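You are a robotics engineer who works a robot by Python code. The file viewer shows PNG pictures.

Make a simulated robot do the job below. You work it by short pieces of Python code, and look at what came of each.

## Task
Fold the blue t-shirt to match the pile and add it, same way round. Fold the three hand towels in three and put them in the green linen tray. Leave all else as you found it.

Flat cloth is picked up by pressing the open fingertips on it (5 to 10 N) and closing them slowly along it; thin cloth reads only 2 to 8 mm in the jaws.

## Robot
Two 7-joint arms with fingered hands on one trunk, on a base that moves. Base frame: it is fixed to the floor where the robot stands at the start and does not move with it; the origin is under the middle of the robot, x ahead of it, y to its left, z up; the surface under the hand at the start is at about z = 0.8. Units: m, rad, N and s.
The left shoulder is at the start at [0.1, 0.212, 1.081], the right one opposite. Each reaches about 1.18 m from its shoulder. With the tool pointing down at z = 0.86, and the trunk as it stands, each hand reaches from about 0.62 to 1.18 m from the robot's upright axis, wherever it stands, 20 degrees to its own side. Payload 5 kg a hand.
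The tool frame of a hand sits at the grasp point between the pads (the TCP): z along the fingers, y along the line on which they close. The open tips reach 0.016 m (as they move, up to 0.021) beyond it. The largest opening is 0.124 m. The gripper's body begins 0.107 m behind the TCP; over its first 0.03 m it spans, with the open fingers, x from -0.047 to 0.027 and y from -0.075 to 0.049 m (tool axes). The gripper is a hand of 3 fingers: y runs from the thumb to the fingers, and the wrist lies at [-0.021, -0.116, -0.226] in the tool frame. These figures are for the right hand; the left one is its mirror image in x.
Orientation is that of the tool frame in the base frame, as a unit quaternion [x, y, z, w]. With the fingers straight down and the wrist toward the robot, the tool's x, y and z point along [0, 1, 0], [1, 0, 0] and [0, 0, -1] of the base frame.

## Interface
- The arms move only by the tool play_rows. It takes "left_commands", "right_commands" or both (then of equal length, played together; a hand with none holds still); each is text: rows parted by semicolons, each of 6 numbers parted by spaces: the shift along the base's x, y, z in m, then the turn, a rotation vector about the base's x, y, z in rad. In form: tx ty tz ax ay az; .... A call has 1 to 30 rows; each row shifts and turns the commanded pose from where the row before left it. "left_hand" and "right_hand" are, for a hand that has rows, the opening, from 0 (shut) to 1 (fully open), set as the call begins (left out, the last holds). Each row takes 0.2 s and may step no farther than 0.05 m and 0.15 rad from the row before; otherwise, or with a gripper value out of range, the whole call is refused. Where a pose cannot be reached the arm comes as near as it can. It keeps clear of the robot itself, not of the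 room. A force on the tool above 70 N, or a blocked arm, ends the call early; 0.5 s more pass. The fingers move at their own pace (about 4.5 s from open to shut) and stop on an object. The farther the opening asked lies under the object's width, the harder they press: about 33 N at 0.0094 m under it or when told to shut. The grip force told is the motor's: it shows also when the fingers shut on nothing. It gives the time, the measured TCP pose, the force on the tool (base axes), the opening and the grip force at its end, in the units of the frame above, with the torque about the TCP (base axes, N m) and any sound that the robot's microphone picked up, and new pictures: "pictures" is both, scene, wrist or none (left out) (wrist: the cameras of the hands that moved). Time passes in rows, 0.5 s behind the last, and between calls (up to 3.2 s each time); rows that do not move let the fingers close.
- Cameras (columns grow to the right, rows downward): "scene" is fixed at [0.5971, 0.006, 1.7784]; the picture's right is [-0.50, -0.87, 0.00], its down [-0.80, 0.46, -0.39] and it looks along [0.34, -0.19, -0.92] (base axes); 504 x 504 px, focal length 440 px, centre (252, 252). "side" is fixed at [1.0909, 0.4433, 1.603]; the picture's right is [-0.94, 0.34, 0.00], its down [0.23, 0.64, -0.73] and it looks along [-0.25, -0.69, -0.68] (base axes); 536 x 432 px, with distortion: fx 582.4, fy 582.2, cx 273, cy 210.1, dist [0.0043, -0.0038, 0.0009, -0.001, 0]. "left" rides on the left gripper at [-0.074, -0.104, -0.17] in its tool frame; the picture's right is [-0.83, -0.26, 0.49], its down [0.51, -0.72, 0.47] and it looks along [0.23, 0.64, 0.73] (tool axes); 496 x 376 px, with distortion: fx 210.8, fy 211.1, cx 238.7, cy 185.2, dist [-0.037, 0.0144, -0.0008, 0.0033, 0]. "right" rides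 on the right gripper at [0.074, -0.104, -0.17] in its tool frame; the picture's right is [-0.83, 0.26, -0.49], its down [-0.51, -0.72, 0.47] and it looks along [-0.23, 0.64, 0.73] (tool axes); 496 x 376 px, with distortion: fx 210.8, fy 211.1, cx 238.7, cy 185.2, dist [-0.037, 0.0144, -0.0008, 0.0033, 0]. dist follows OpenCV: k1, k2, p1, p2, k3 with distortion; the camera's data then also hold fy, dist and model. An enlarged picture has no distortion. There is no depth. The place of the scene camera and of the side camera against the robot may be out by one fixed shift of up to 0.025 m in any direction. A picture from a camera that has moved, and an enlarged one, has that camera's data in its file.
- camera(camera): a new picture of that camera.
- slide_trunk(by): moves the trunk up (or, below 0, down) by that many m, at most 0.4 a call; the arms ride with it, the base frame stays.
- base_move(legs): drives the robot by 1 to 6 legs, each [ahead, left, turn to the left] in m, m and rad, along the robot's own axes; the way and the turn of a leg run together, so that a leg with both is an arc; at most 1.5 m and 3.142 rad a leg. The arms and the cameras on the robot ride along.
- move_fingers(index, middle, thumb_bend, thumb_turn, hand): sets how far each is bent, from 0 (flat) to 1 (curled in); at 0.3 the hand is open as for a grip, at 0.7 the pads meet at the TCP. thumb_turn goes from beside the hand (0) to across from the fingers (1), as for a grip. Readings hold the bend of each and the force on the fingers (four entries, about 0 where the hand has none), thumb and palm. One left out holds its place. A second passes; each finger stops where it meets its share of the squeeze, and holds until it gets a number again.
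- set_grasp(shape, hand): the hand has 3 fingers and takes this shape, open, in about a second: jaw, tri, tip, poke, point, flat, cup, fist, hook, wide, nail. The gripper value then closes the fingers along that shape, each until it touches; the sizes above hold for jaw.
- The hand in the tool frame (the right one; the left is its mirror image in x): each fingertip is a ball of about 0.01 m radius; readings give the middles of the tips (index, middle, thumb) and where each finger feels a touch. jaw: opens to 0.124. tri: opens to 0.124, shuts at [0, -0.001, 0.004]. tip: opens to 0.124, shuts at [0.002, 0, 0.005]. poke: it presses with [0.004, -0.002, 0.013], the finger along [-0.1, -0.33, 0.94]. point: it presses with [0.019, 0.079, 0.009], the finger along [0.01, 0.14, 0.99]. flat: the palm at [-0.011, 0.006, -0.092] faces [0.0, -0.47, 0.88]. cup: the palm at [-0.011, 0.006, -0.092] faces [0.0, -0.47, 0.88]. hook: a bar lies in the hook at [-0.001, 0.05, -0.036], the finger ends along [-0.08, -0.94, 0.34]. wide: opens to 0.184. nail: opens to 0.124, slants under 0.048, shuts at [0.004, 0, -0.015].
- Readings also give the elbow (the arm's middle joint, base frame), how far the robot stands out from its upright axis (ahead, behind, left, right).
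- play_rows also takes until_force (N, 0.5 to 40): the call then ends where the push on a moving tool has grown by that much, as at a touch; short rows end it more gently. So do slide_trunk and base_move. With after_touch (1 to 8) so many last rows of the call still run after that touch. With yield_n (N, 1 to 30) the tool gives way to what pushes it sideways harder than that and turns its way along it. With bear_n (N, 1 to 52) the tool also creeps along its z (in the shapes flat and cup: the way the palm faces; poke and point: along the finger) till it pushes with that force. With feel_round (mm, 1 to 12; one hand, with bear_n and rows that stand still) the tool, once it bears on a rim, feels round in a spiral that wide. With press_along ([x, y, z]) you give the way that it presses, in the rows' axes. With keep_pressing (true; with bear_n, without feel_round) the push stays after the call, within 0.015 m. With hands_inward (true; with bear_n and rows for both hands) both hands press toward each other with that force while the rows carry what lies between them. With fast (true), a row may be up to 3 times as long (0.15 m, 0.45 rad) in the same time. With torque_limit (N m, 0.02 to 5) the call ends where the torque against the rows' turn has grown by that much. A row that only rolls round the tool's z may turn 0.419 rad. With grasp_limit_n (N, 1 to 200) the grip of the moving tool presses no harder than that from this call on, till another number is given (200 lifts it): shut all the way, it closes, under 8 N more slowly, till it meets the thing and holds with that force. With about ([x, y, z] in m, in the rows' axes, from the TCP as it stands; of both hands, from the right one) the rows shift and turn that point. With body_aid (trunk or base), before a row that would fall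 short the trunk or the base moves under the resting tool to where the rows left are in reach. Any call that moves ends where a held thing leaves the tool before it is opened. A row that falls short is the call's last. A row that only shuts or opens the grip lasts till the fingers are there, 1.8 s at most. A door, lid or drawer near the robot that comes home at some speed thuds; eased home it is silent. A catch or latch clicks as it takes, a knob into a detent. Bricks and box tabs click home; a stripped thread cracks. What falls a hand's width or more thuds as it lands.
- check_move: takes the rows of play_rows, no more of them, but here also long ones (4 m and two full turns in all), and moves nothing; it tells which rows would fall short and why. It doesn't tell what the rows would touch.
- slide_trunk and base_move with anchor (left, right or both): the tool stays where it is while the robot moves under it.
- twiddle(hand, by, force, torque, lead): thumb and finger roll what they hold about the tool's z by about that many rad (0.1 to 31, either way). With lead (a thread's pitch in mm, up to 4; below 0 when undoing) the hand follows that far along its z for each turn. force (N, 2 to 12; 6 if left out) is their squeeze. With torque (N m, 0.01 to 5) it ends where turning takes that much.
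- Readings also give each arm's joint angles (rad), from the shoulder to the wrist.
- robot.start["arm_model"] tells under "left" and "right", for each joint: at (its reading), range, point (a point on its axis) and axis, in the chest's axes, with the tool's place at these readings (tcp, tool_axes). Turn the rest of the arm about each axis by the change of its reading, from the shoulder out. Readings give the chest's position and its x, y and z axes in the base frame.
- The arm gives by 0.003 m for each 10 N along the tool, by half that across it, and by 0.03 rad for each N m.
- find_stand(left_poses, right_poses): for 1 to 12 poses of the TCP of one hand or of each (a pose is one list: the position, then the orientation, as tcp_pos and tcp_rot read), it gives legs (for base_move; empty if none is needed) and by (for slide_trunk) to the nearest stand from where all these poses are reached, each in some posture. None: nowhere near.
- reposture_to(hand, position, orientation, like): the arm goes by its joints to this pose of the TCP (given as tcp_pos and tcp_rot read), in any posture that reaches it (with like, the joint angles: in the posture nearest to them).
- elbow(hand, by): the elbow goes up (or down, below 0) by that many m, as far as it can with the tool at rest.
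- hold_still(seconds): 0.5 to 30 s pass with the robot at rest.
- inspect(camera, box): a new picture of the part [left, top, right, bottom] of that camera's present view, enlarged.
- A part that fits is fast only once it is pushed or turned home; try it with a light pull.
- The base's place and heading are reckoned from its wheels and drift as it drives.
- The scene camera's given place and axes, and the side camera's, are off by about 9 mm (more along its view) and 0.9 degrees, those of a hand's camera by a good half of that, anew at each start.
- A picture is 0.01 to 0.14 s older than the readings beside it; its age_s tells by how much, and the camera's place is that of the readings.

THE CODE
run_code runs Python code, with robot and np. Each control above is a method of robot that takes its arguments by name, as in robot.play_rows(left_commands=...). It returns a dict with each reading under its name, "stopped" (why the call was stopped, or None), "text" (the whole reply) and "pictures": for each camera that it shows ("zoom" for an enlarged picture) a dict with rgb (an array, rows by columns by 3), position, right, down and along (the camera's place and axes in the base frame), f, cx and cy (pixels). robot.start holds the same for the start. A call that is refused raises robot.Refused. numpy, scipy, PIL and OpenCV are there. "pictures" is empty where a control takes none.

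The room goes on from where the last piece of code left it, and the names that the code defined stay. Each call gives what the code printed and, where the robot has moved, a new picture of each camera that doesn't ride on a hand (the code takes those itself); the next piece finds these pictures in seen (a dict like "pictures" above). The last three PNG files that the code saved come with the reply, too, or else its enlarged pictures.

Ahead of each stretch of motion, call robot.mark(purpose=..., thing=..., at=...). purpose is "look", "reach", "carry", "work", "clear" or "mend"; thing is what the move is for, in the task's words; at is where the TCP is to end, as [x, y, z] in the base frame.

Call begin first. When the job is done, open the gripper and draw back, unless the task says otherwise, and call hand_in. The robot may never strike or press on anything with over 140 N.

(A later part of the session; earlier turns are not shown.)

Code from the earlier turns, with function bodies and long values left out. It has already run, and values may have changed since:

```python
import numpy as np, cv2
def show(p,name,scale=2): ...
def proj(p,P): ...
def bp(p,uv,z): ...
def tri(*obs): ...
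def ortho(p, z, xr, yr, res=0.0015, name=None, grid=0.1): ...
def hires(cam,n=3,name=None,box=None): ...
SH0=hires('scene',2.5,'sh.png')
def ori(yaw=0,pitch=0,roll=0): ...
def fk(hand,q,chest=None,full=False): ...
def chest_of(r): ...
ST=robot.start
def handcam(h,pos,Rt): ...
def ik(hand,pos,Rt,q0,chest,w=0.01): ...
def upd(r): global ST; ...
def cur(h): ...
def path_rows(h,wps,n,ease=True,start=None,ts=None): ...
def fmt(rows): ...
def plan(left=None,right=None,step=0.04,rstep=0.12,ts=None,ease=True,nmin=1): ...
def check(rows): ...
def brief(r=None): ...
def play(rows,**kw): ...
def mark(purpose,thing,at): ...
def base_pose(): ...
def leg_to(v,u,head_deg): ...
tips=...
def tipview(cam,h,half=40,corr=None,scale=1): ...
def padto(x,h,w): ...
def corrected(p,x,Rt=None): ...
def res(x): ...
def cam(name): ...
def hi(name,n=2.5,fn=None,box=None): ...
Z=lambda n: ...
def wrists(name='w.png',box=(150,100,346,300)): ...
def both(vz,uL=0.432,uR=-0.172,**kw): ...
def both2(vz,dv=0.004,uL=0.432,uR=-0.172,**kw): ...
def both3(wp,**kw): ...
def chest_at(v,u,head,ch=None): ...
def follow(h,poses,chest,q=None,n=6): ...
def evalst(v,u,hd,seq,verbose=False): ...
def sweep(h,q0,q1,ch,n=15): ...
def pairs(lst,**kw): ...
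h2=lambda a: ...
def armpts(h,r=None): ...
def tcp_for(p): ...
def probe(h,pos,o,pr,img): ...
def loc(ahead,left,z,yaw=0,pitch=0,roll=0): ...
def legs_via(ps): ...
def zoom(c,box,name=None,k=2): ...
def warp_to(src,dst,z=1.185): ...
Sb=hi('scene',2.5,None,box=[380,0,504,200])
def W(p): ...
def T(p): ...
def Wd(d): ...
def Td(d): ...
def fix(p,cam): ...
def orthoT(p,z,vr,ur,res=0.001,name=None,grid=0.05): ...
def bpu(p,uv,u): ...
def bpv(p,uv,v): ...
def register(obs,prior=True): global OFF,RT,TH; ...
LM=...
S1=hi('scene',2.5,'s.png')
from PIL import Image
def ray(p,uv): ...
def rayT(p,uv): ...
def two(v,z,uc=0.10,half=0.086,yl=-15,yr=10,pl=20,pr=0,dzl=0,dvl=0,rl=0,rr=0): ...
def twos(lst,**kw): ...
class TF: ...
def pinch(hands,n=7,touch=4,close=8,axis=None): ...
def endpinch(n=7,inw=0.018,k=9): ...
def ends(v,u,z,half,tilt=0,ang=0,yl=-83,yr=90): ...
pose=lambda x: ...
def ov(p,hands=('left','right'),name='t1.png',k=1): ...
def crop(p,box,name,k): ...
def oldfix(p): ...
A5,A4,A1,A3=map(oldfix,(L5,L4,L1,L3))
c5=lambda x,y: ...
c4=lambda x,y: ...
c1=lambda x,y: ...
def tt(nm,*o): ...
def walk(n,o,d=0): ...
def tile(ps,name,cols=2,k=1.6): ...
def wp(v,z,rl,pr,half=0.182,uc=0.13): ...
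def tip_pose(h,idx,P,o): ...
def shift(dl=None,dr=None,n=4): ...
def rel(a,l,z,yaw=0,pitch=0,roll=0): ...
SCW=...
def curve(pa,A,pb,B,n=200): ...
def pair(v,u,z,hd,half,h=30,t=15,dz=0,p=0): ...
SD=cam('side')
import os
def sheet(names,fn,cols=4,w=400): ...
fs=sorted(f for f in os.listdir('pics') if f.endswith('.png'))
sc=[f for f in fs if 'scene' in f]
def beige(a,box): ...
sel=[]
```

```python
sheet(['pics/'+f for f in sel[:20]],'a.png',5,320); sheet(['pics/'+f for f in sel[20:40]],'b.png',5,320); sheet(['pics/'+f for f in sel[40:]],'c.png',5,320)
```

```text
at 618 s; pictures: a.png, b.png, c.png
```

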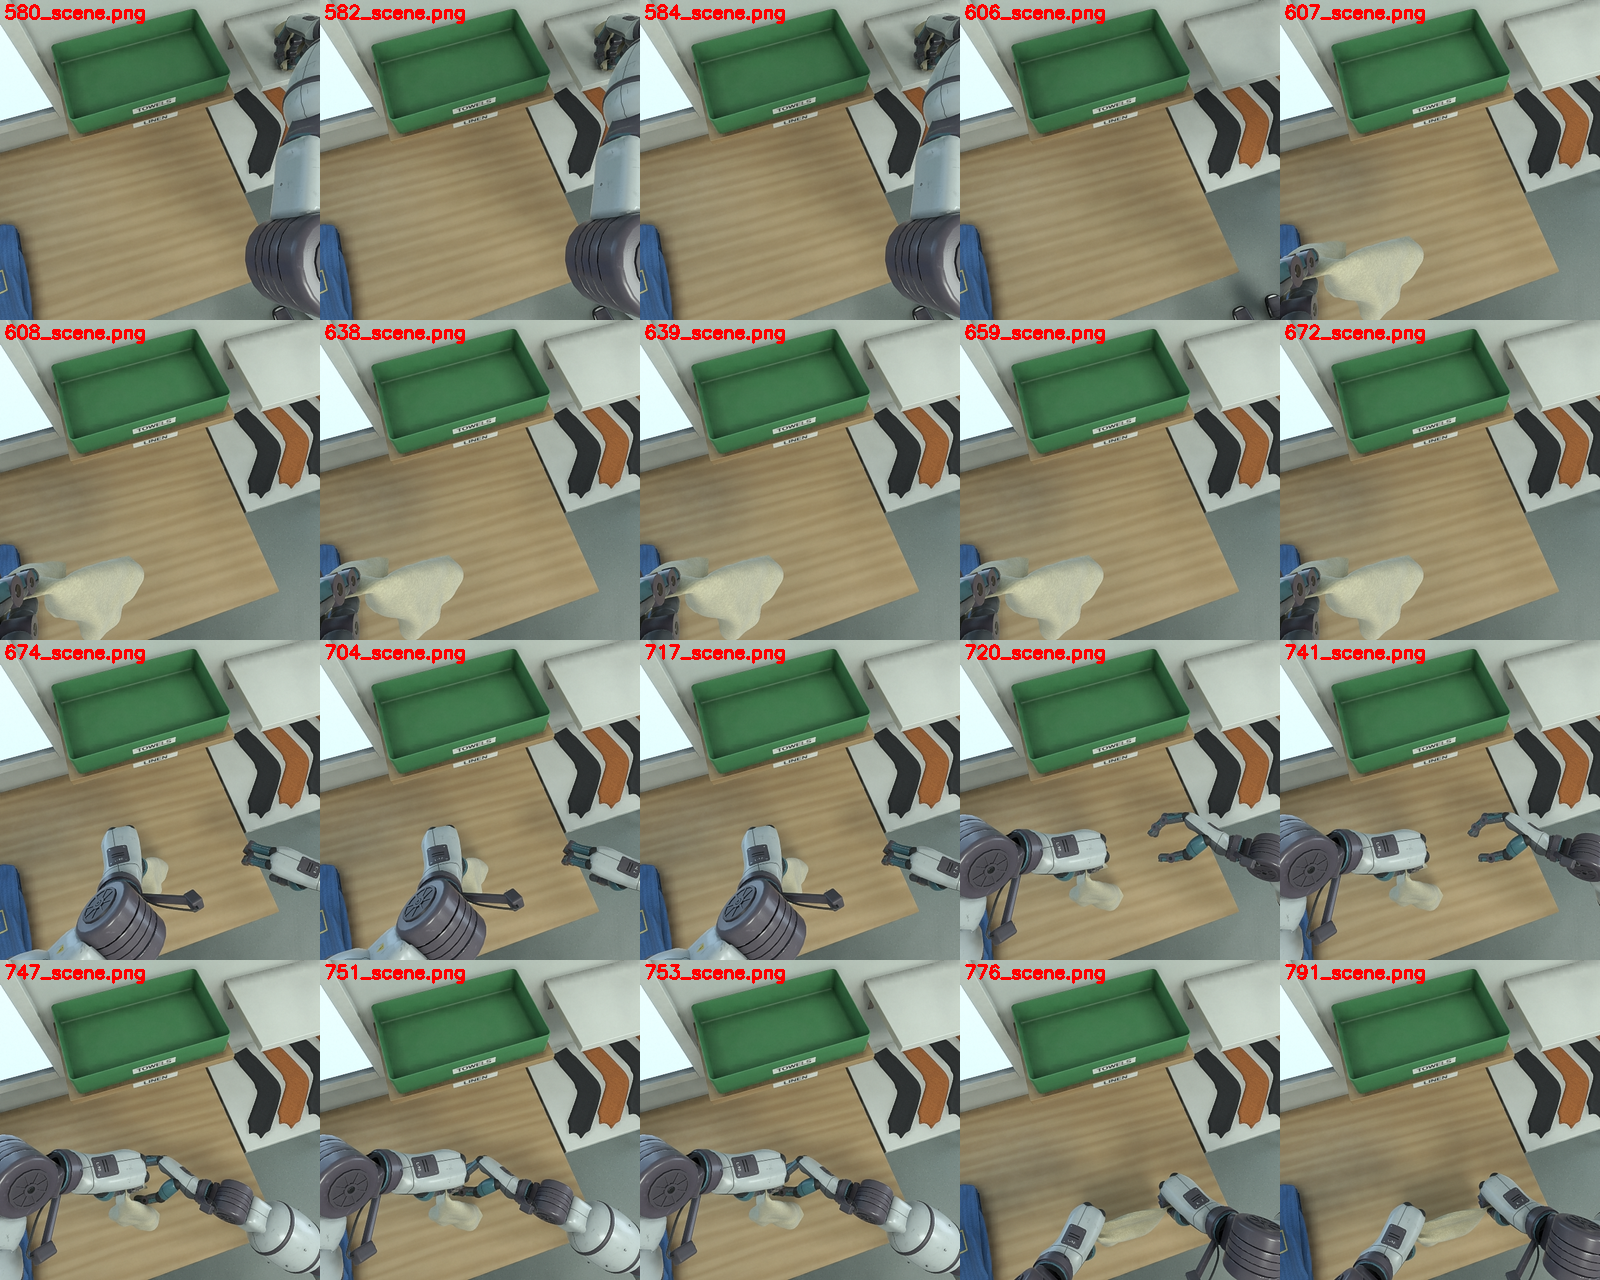

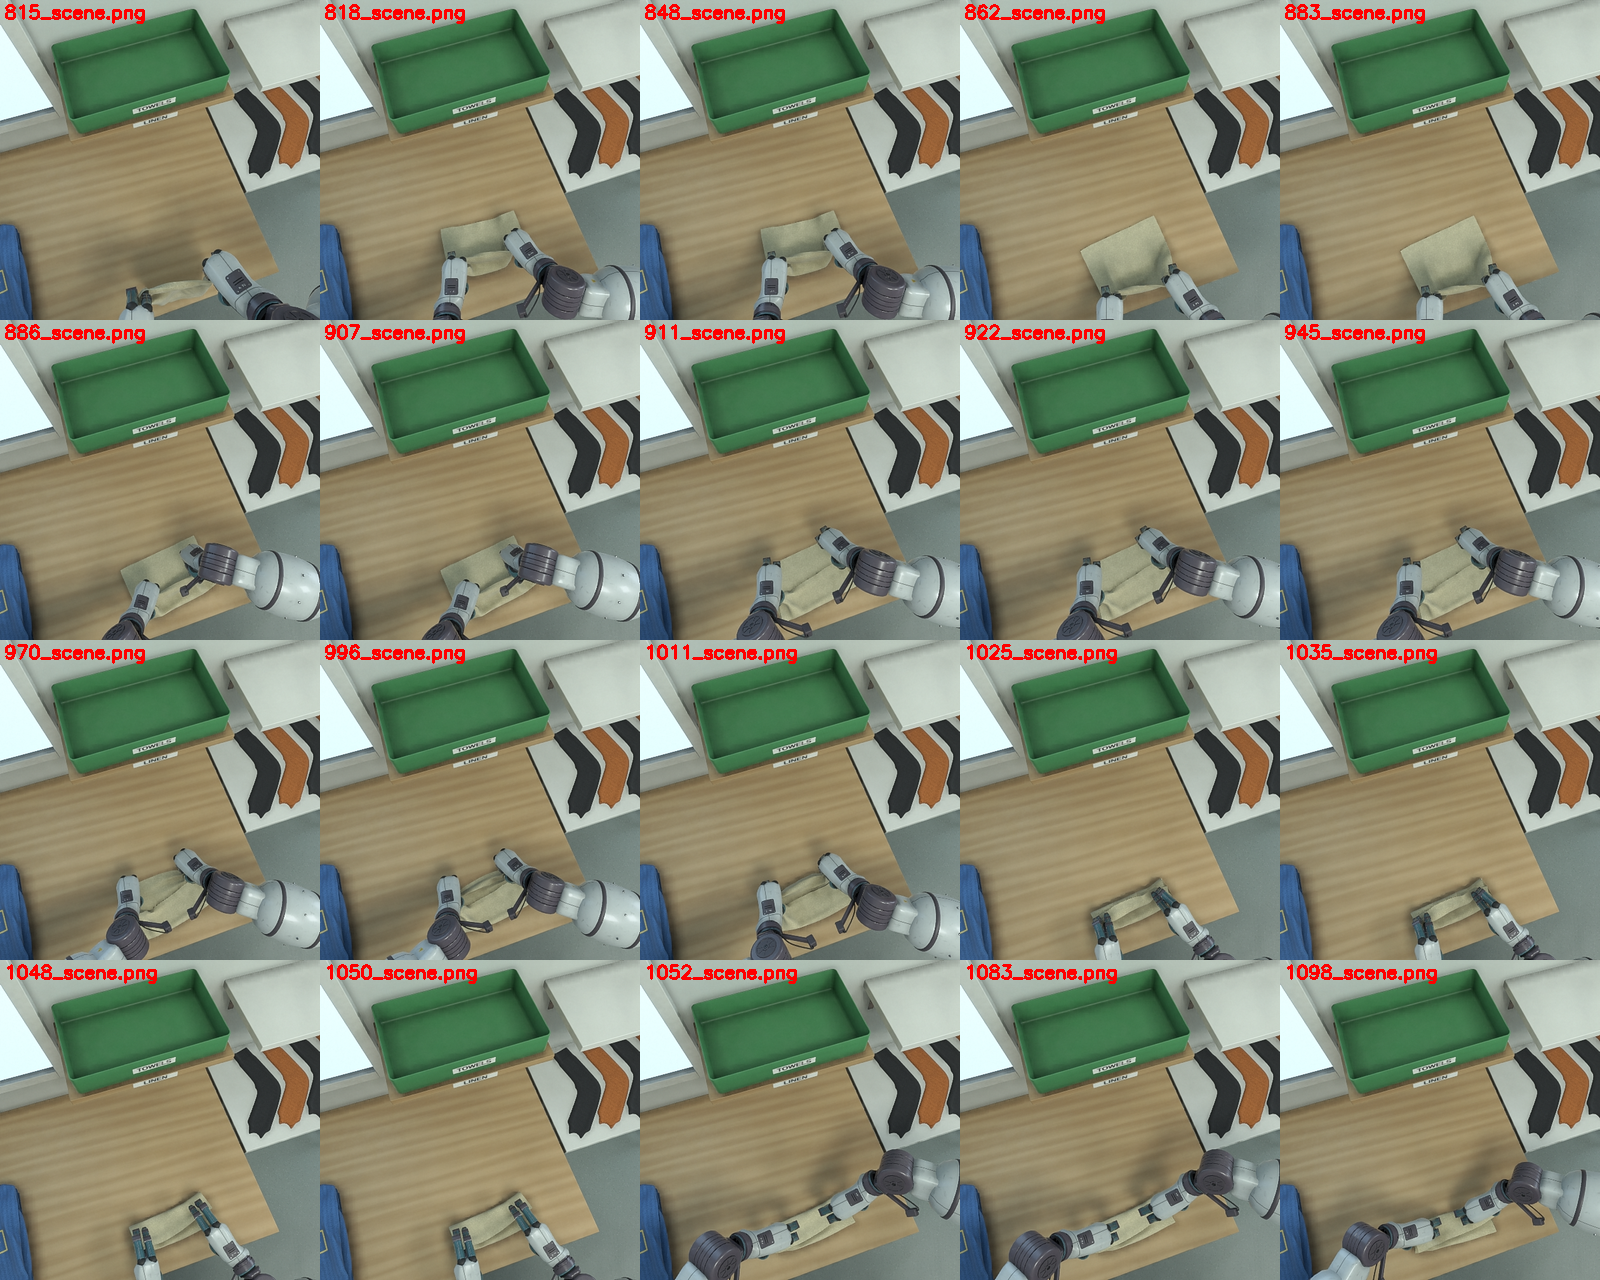

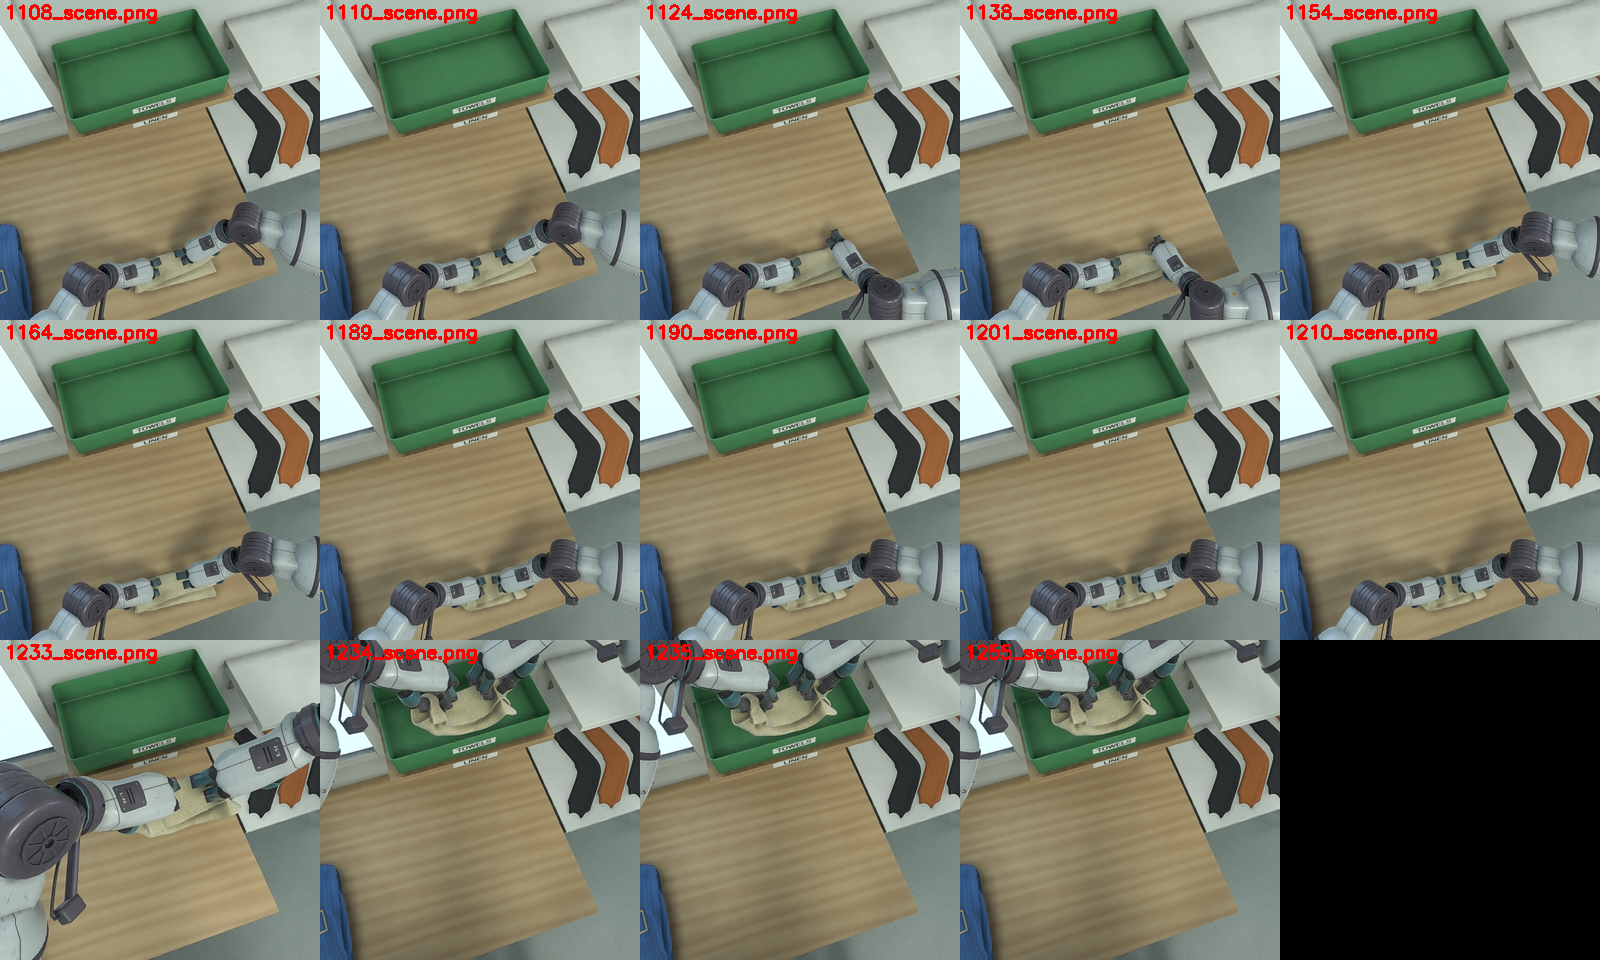

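```python
zs=zoom('scene',(240,35,320,115),'a.png'); zd=zoom('side',(40,45,150,133),'b.png')
print(T(A3['position']),T(A4['position']),T(A1['position']),T(S1['position']))
orthoT(A3,1.185,(0.90,1.22),(-0.62,-0.24),0.0005,'c.png',0.025)
```

```text
[ 0.8965 -0.4063  1.3814] [ 0.8934 -0.4174  1.3515] [ 0.586  -0.3573  1.417 ] [0.5819 0.1488 1.7735]
at 618 s; pictures: a.png, b.png, c.png
```

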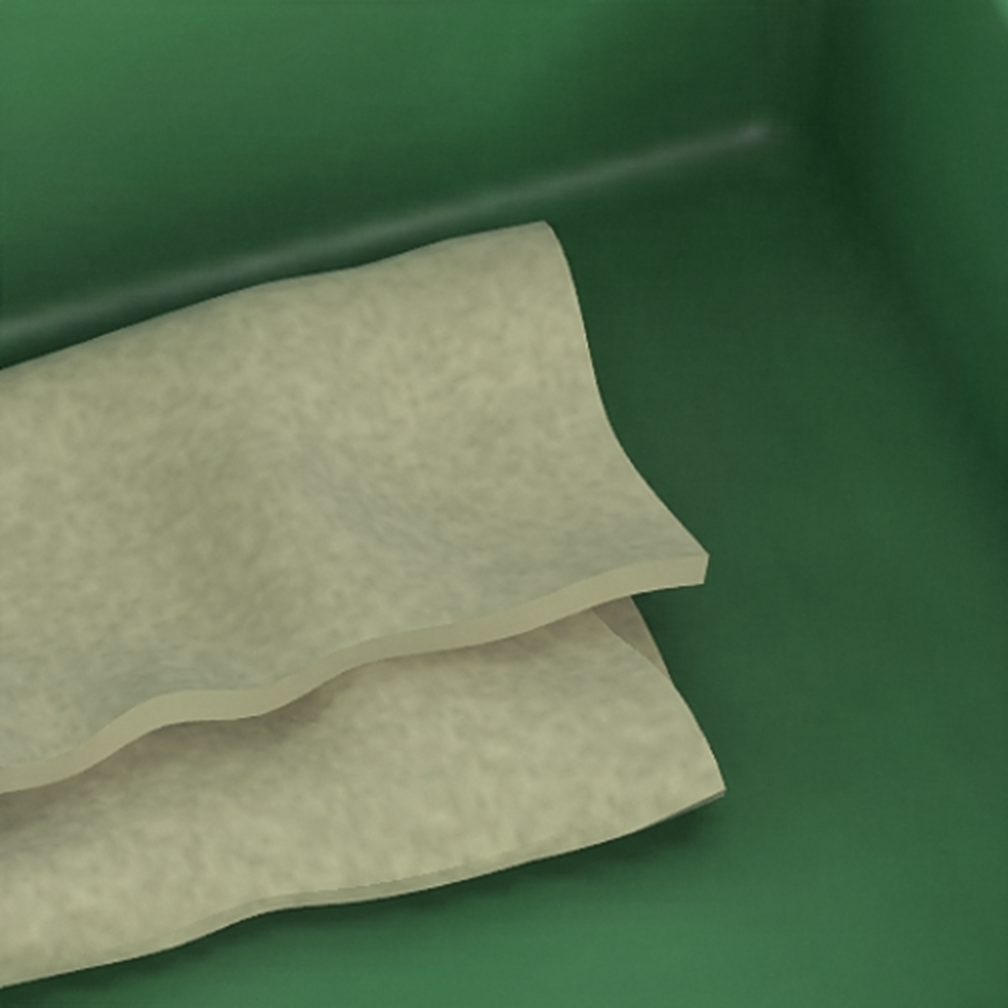

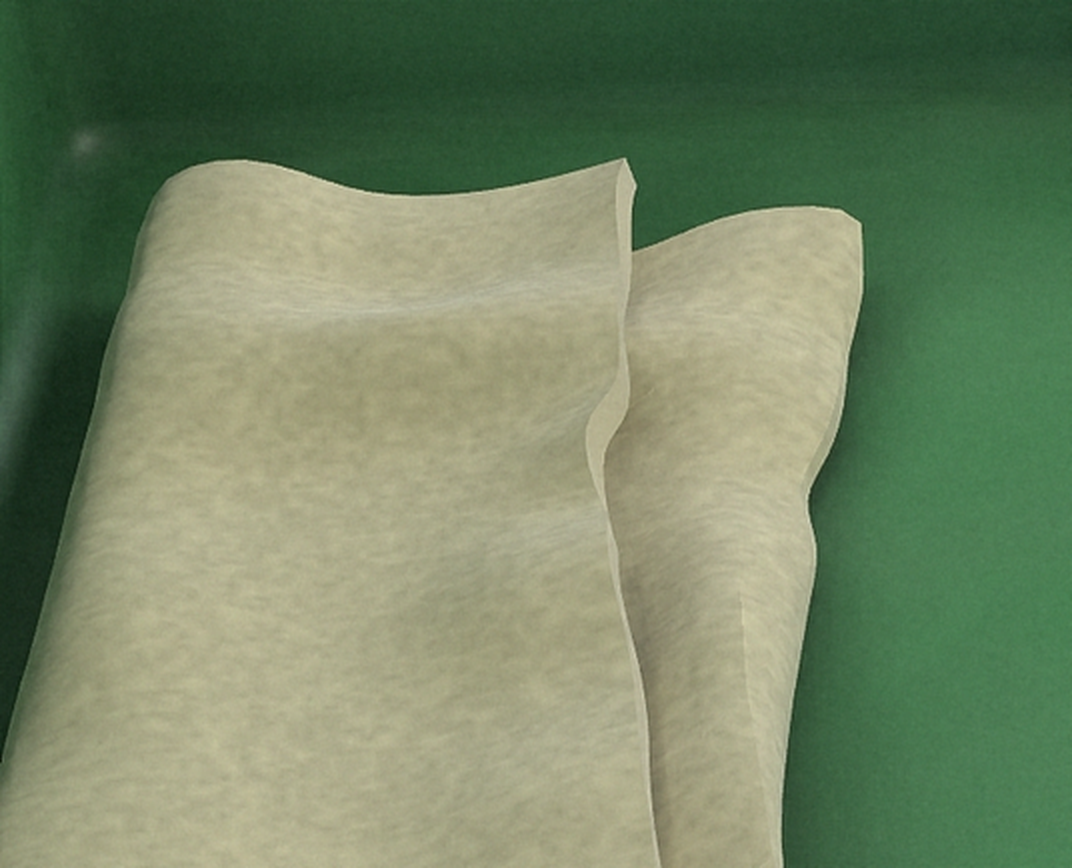

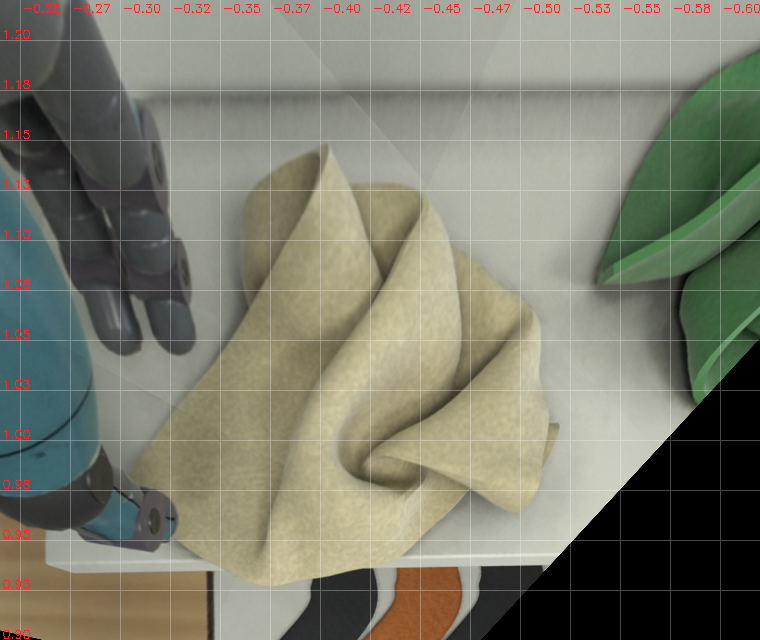

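```python
tt('C top',(zs,h2((709,554))),(zd,h2((625,158))))
tt('inner R',(zs,h2((725,792))),(zd,h2((861,222))))
tt('far fold',(zs,h2((548,222))),(zd,h2((200,165))))
print(curve(zs,[h2(x) for x in[(600,567),(500,613),(400,637),(300,675),(170,692),(80,745)]],zd,[h2(x) for x in[(625,158),(617,200),(620,280),(620,350),(605,395),(586,440),(595,480),(610,530),(620,600),(645,720)]]))
print(curve(zs,[h2(x) for x in[(660,510),(610,430),(580,310)]],zd,[h2(x) for x in[(625,158),(540,182),(420,195),(330,182),(240,160),(170,180)]]))
print(curve(zs,[h2(x) for x in[(600,615),(650,665),(690,720)]],zd,[h2(x) for x in[(633,250),(700,223),(780,207),(840,210),(861,222)]]))
tt('rim FR',(SCW,(724,232)),(SD,(0,0))) if False else None
```

```text
C top [ 1.107  -0.112   1.1847] [0.0001, 0.0001]
inner R [ 1.0742 -0.1026  1.177 ] [0.0005, 0.0005]
far fold [ 1.1655 -0.1094  1.1897] [0.0008, 0.0008]
[[ 1.106  -0.0954  1.1887  0.    ]
 [ 1.1054 -0.0808  1.1858  0.    ]
 [ 1.1039 -0.0656  1.188   0.    ]
 [ 1.1039 -0.0513  1.186   0.    ]
 [ 1.105  -0.033   1.1881  0.    ]
 [ 1.1038 -0.0197  1.1842  0.0002]]
[[ 1.1171 -0.1086  1.1841  0.    ]
 [ 1.1335 -0.1073  1.1835  0.    ]
 [ 1.1526 -0.1096  1.1867  0.    ]]
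[[ 1.1061 -0.0961  1.179   0.0006]
 [ 1.0941 -0.0987  1.1812  0.    ]
 [ 1.0832 -0.1005  1.1814  0.    ]]
at 618 s; pictures: none, as the robot has not moved
```

```python
L=[(W([0.58,0.07,0.94]),ori(-20,0,-35)),(W([0.49,0.01,0.96]),ori(-85,0,0))]
Rr=[(W([0.65,-0.22,1.08]),ori(5,5,35)),(W([0.73,-0.17,1.33]),ori(45,15,0))]
rows=plan(left=L,right=Rr,step=0.04,rstep=0.14,ts=[0,1,2.2]); c=check(rows); print(len(rows['left']),c)
if 'every row' in c:
    mark('mend','beige cloth',W([0.95,-0.12,1.33]))
    r=play(rows,left_hand=0.42,right_hand=0.36); brief(); print(ST['stands out'])
    r=upd(robot.base_move(legs=legs_via([(0.15,-0.02,0)]))); brief(); print(base_pose())
    PR=hi('right',2.0); SC=hi('scene',2.0); ov(SC,name='a.png'); ov(PR,('right',),'b.png',1); print(LM)
```

```text
19 every row is in reach
left fingertips at the last pose, as now bent (base frame): [[0.522, -0.15, 0.955], [0.545, -0.155, 0.955], [0.54, -0.098, 0.957]]
right fingertips at the last pose, as now bent (base frame): [[0.737, -0.342, 1.332], [0.748, -0.363, 1.332], [0.695, -0.376, 1.319]]
t 622.8 stopped: None
  left T [0.4897 0.0096 0.9602] yaw,roll,-pitch [-85.2   0.2   0.3] F [-0.1, 0.4, 0.0] w 0.0502 g 0.1 elbowT [0.25 0.46 1.03]
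  right T [ 0.7301 -0.17    1.3311] yaw,roll,-pitch [ 45.1  -0.3 -14.7] F [-0.5, 0.0, 0.2] w 0.0426 g 0.0 elbowT [ 0.33 -0.61  1.4 ]
[0.87, 0.26, 0.62, 0.62]
t 625.1 stopped: None
  left T [0.7097 0.0549 0.9606] yaw,roll,-pitch [-85.9   0.2   0.3] F [-0.3, 0.3, -0.1] w 0.0502 g 0.0 elbowT [0.48 0.51 1.03]
  right T [ 0.948  -0.1278  1.331 ] yaw,roll,-pitch [ 44.5  -0.3 -14.8] F [-0.8, -0.3, 0.3] w 0.0426 g 0.1 elbowT [ 0.54 -0.56  1.4 ]
(array([ 0.1497, -0.0177]), np.float64(-0.08228201155821642))
{'wshelf FL': array([ 0.946, -0.266,  1.163]), 'lshelf FR': array([ 0.946, -0.183,  1.163]), 'lshelf FL': array([0.951, 0.252, 1.164]), 'table BR': array([ 1.195, -0.226,  0.8  ]), 'table FR': array([ 0.484, -0.224,  0.8  ]), 'wtable FL': array([ 0.761, -0.239,  0.797]), 'sock1 toe': array([ 0.7909, -0.3115,  0.8   ]), 'sock2 toe': array([ 0.7895, -0.4344,  0.8   ]), 'sock1 cuff': array([ 1.1735, -0.4345,  0.8   ]), 'beige': array([ 0.974 , -0.3011,  1.17  ]), 'G1': array([ 1.083, -0.559,  1.191]), 'G2': array([ 1.018, -0.635,  1.168])}
at 625 s; pictures: scene, side, a.png, b.png
```

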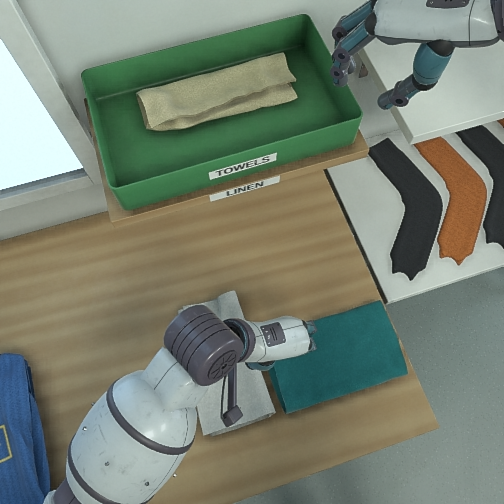

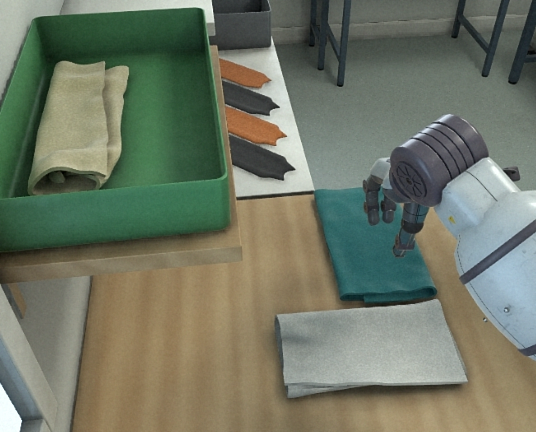

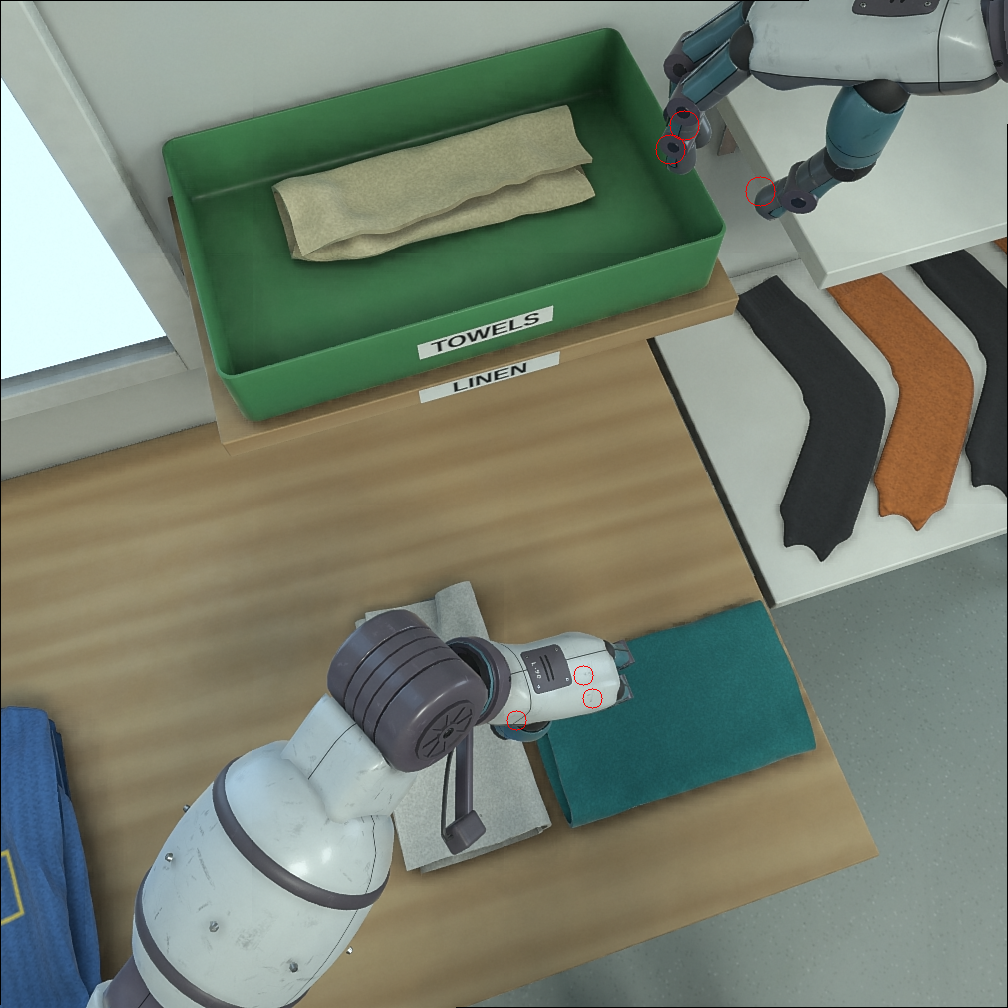

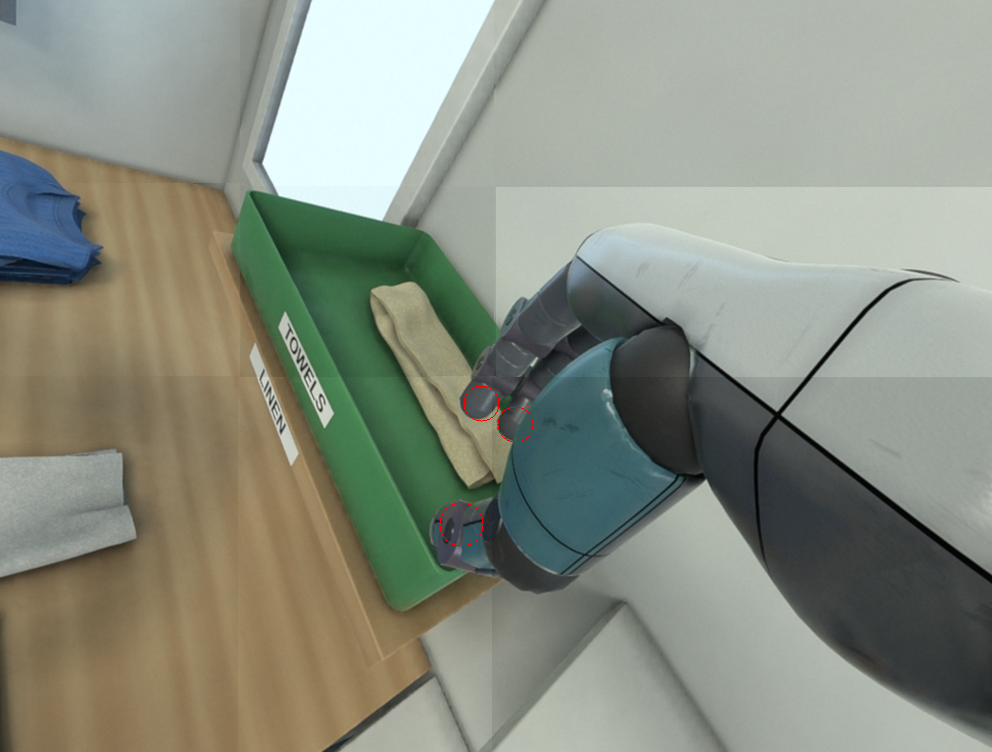

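```python
for k in('lshelf FR','lshelf FL'): print(k,proj(PR,W(LM[k])))
print(proj(PR,W([1.0742,-0.1026,1.177])),proj(PR,W([1.107,-0.112,1.1847])))
crop(PR,(340,440,540,690),'a.png',4); crop(PR,(190,170,290,270),'b.png',6)
```

```text
lshelf FR [380.5456 667.5385]
lshelf FL [217.1371 236.6553]
[466.986 493.827] [499.2343 489.4134]
at 625 s; pictures: a.png, b.png
```

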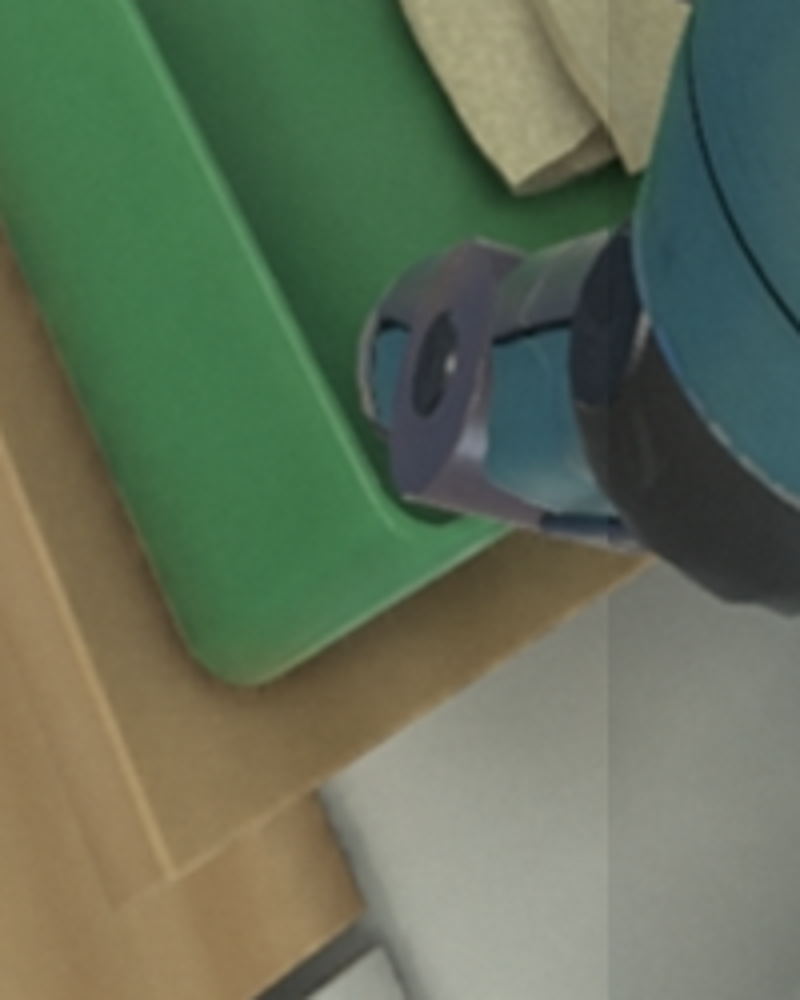

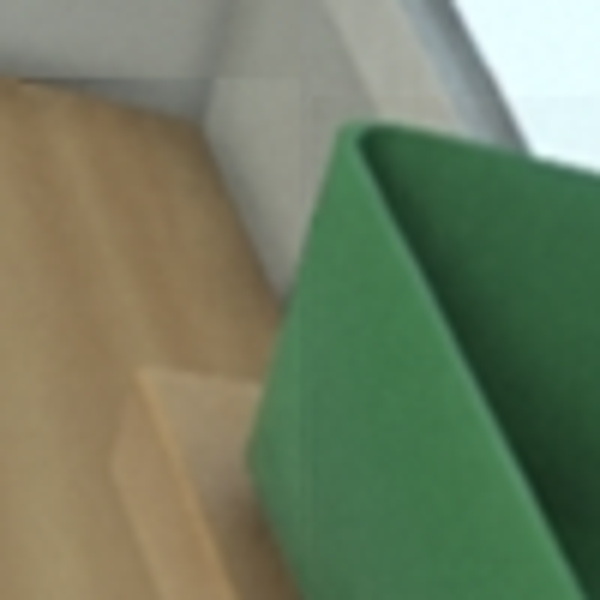

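```python
obs=[(PR,np.array([340+172/4,440+878/4]),LM['lshelf FR']),(PR,np.array([190+141/6,170+368/6]),LM['lshelf FL']),(PR,np.array([340+517/4,440+190/4]),np.array([1.0742,-0.1026,1.177])),(PR,np.array([340+631/4,440+172/4]),np.array([1.107,-0.112,1.1847]))]
register(obs); brief(); print(base_pose())
SC=hi('scene',2.0); ov(SC,name='b.png'); orthoT(SC,1.232,(0.92,1.24),(-0.22,0.28),0.0005,'a.png',0.025)
```

```text
reg 0.81 [-0.0004 -0.0076] res mm [ 0. -1.  0.  3. -3.  0.  0.  0.]
t 625.1 stopped: None
  left T [0.7091 0.0545 0.9606] yaw,roll,-pitch [-86.7   0.2   0.3] F [-0.3, 0.3, -0.1] w 0.0502 g 0.0 elbowT [0.48 0.51 1.03]
  right T [ 0.9447 -0.1315  1.331 ] yaw,roll,-pitch [ 43.6  -0.3 -14.8] F [-0.8, -0.3, 0.3] w 0.0426 g 0.1 elbowT [ 0.53 -0.56  1.4 ]
(array([ 0.1481, -0.0103]), np.float64(-0.8911337339007639))
at 625 s; pictures: b.png, a.png
```

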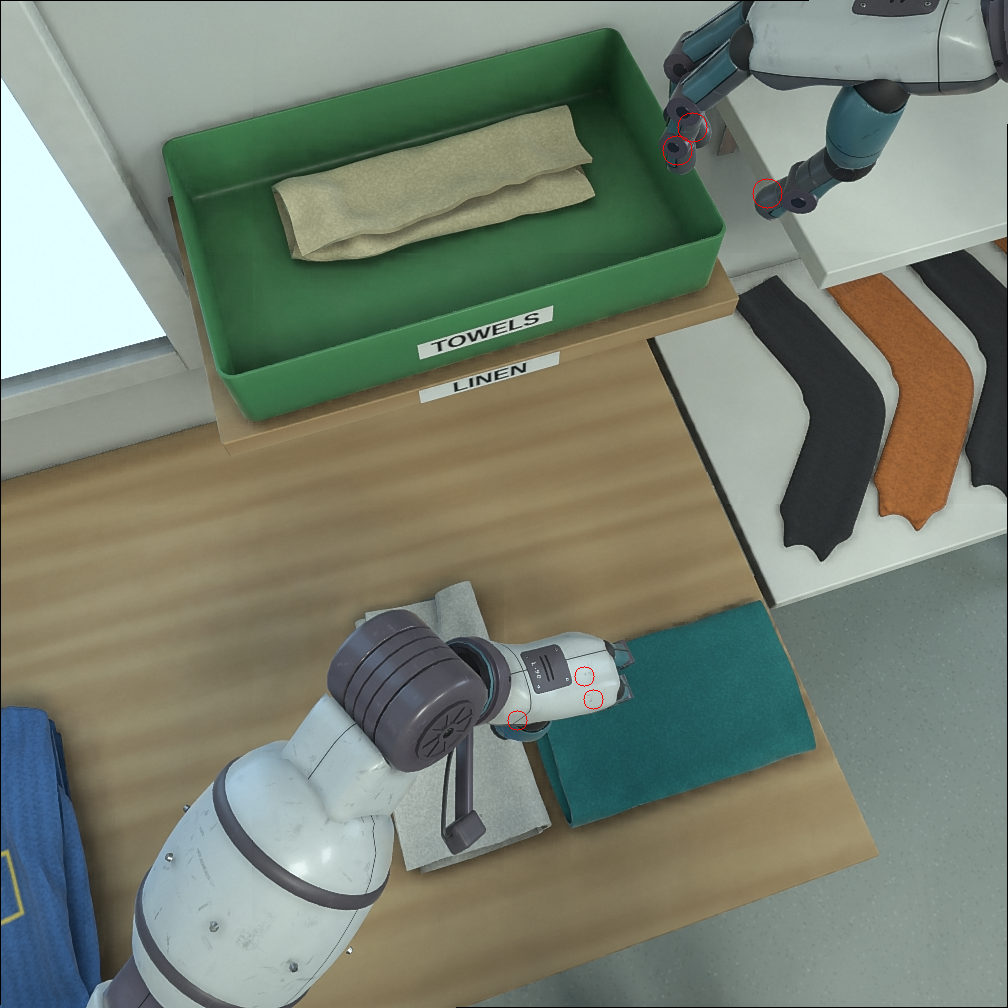

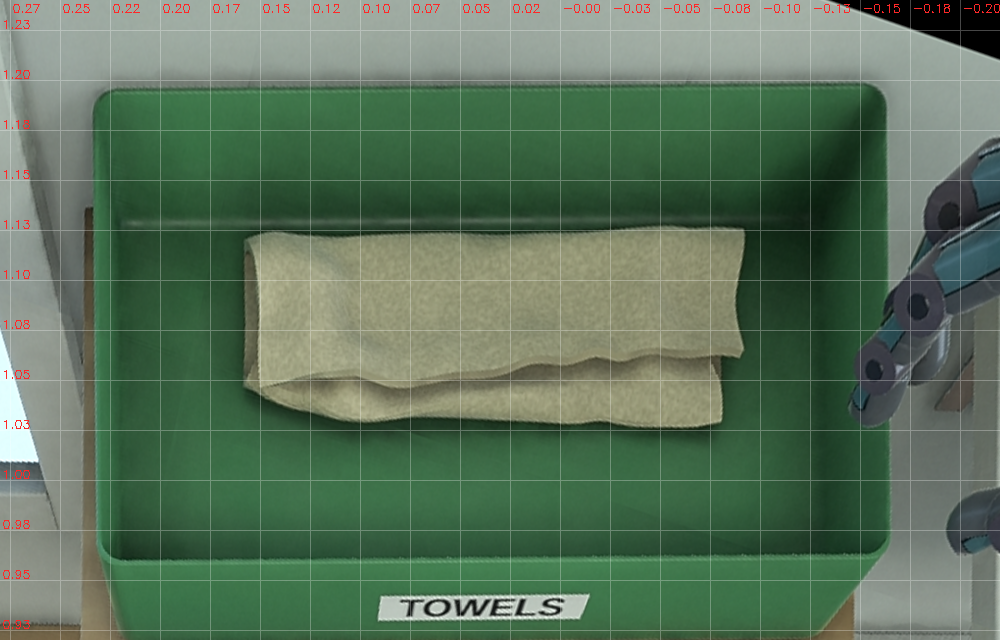

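```python
oB=ori(60,8,0)
Rr=[(W([1.09,-0.092,1.29]),ori(57,10,0)),(W([1.121,-0.088,1.222]),oB)]
rows=plan(right=Rr,step=0.03,ts=[0,2,3.4]); c=check(rows); print(c[:60])
mark('mend','beige cloth',W([1.122,-0.088,1.195]))
r=play(rows); brief(); print([T(p).round(4) for p in tips('right')])
PR1=hi('right',2.0); ov(PR1,('right',),'b.png',1); zd=zoom('side',(20,10,180,139)); ov(zd,('right',),'a.png',2)
print(proj(PR1,W([1.0742,-0.1026,1.177])),proj(PR1,W([1.107,-0.112,1.1847])))
```

```text
every row is in reach
right fingertips at the last pose, as 
t 628.4 stopped: None
  left T [0.7094 0.0545 0.9604] yaw,roll,-pitch [-86.7   0.2   0.3] F [-0.1, 0.1, 0.3] w 0.0502 g 0.1 elbowT [0.48 0.51 1.03]
  right T [ 1.1212 -0.0885  1.2223] yaw,roll,-pitch [59.9  0.1 -7.8] F [-0.3, 0.1, 0.7] w 0.0426 g 0.0 elbowT [ 0.66 -0.37  1.34]
[array([ 1.1306, -0.0558,  1.222 ]), array([ 1.1504, -0.0678,  1.2218]), array([ 1.1055, -0.116 ,  1.2141])]
[360.5193 528.1246] [432.2223 535.5083]
at 628 s; pictures: scene, side, b.png, a.png
```

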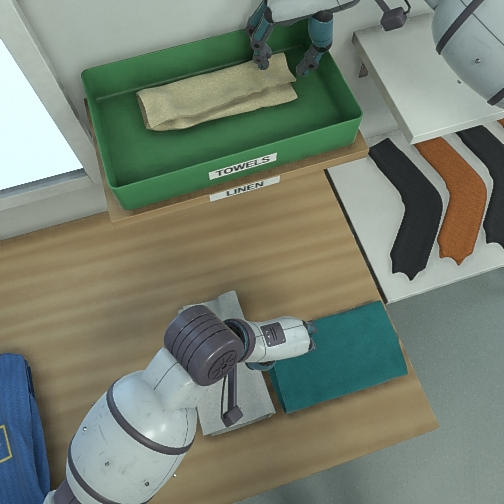

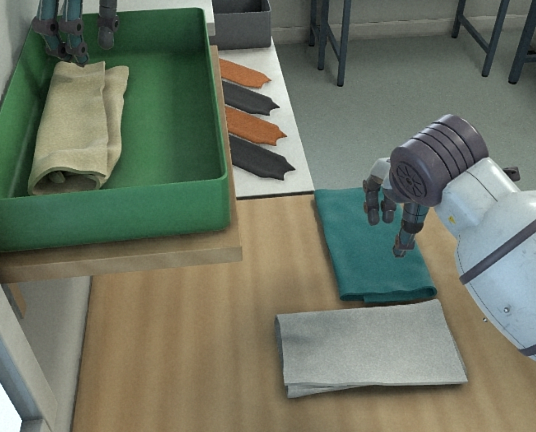

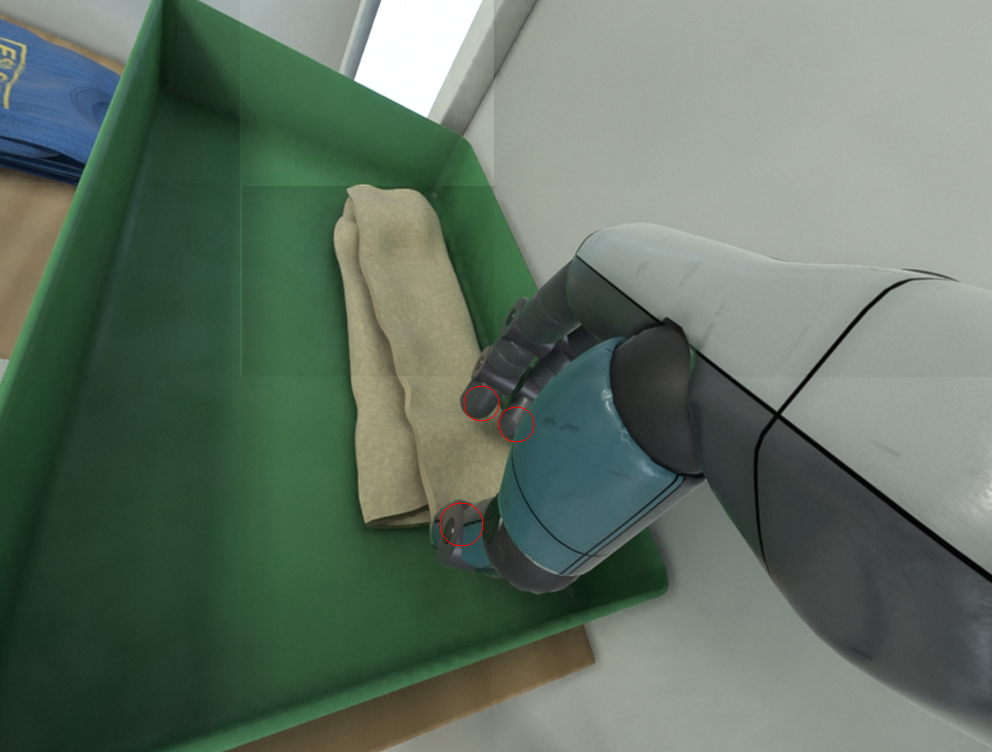

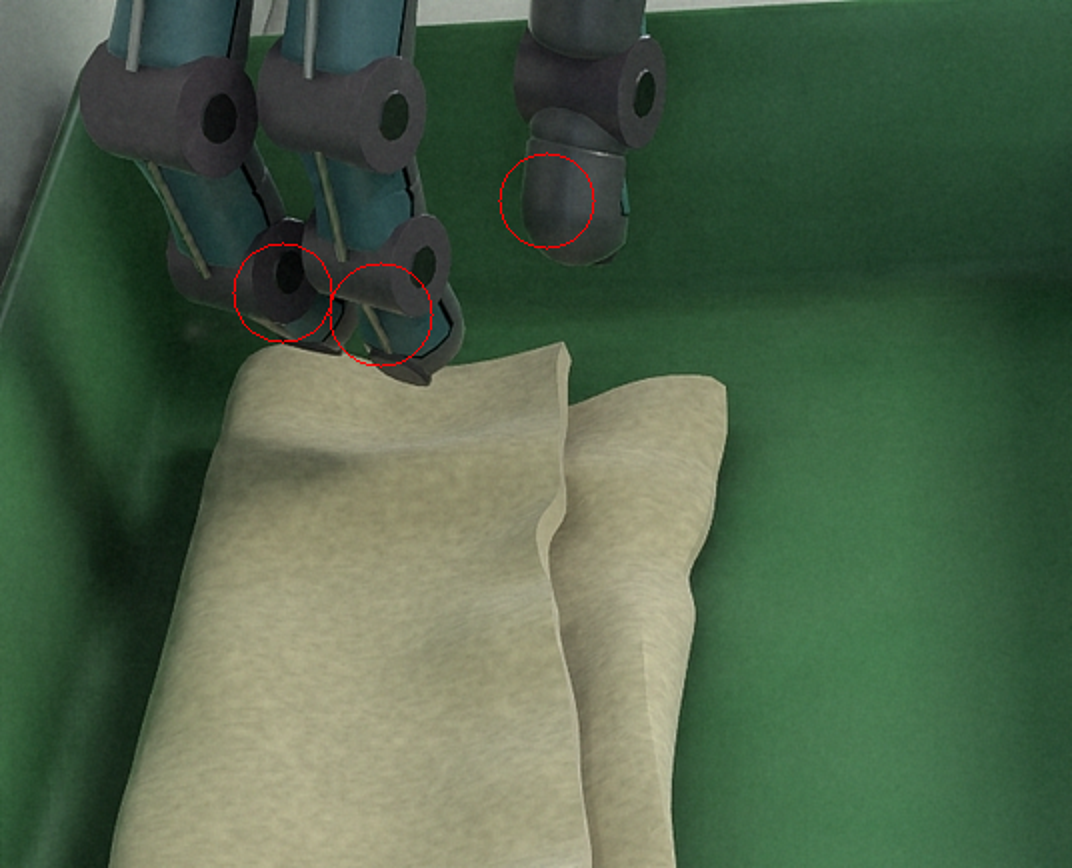

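```python
oB=ori(72,6,0)
r=play(plan(right=[(W([1.126,-0.091,1.21]),oB),(W([1.127,-0.092,1.196]),oB)],step=0.01,rstep=0.1)); brief(); print([T(p).round(4) for p in tips('right')])
PR1=hi('right',2.0); ov(PR1,('right',),'b.png',1); zd=zoom('side',(20,10,180,139),'a.png'); zs=zoom('scene',(230,20,340,130),'c.png')
```

```text
t 630.3 stopped: None
  left T [0.7093 0.0546 0.9604] yaw,roll,-pitch [-86.7   0.2   0.3] F [-0.3, -0.4, 0.3] w 0.0502 g 0.0 elbowT [0.48 0.51 1.03]
  right T [ 1.1271 -0.0915  1.1957] yaw,roll,-pitch [72.2 -0.  -6.3] F [-0.4, 0.2, 0.9] w 0.0426 g 0.1 elbowT [ 0.68 -0.31  1.33]
[array([ 1.1292, -0.0577,  1.1945]), array([ 1.1512, -0.0651,  1.1944]), array([ 1.1176, -0.122 ,  1.1883])]
at 630 s; pictures: scene, side, b.png, a.png, c.png
```

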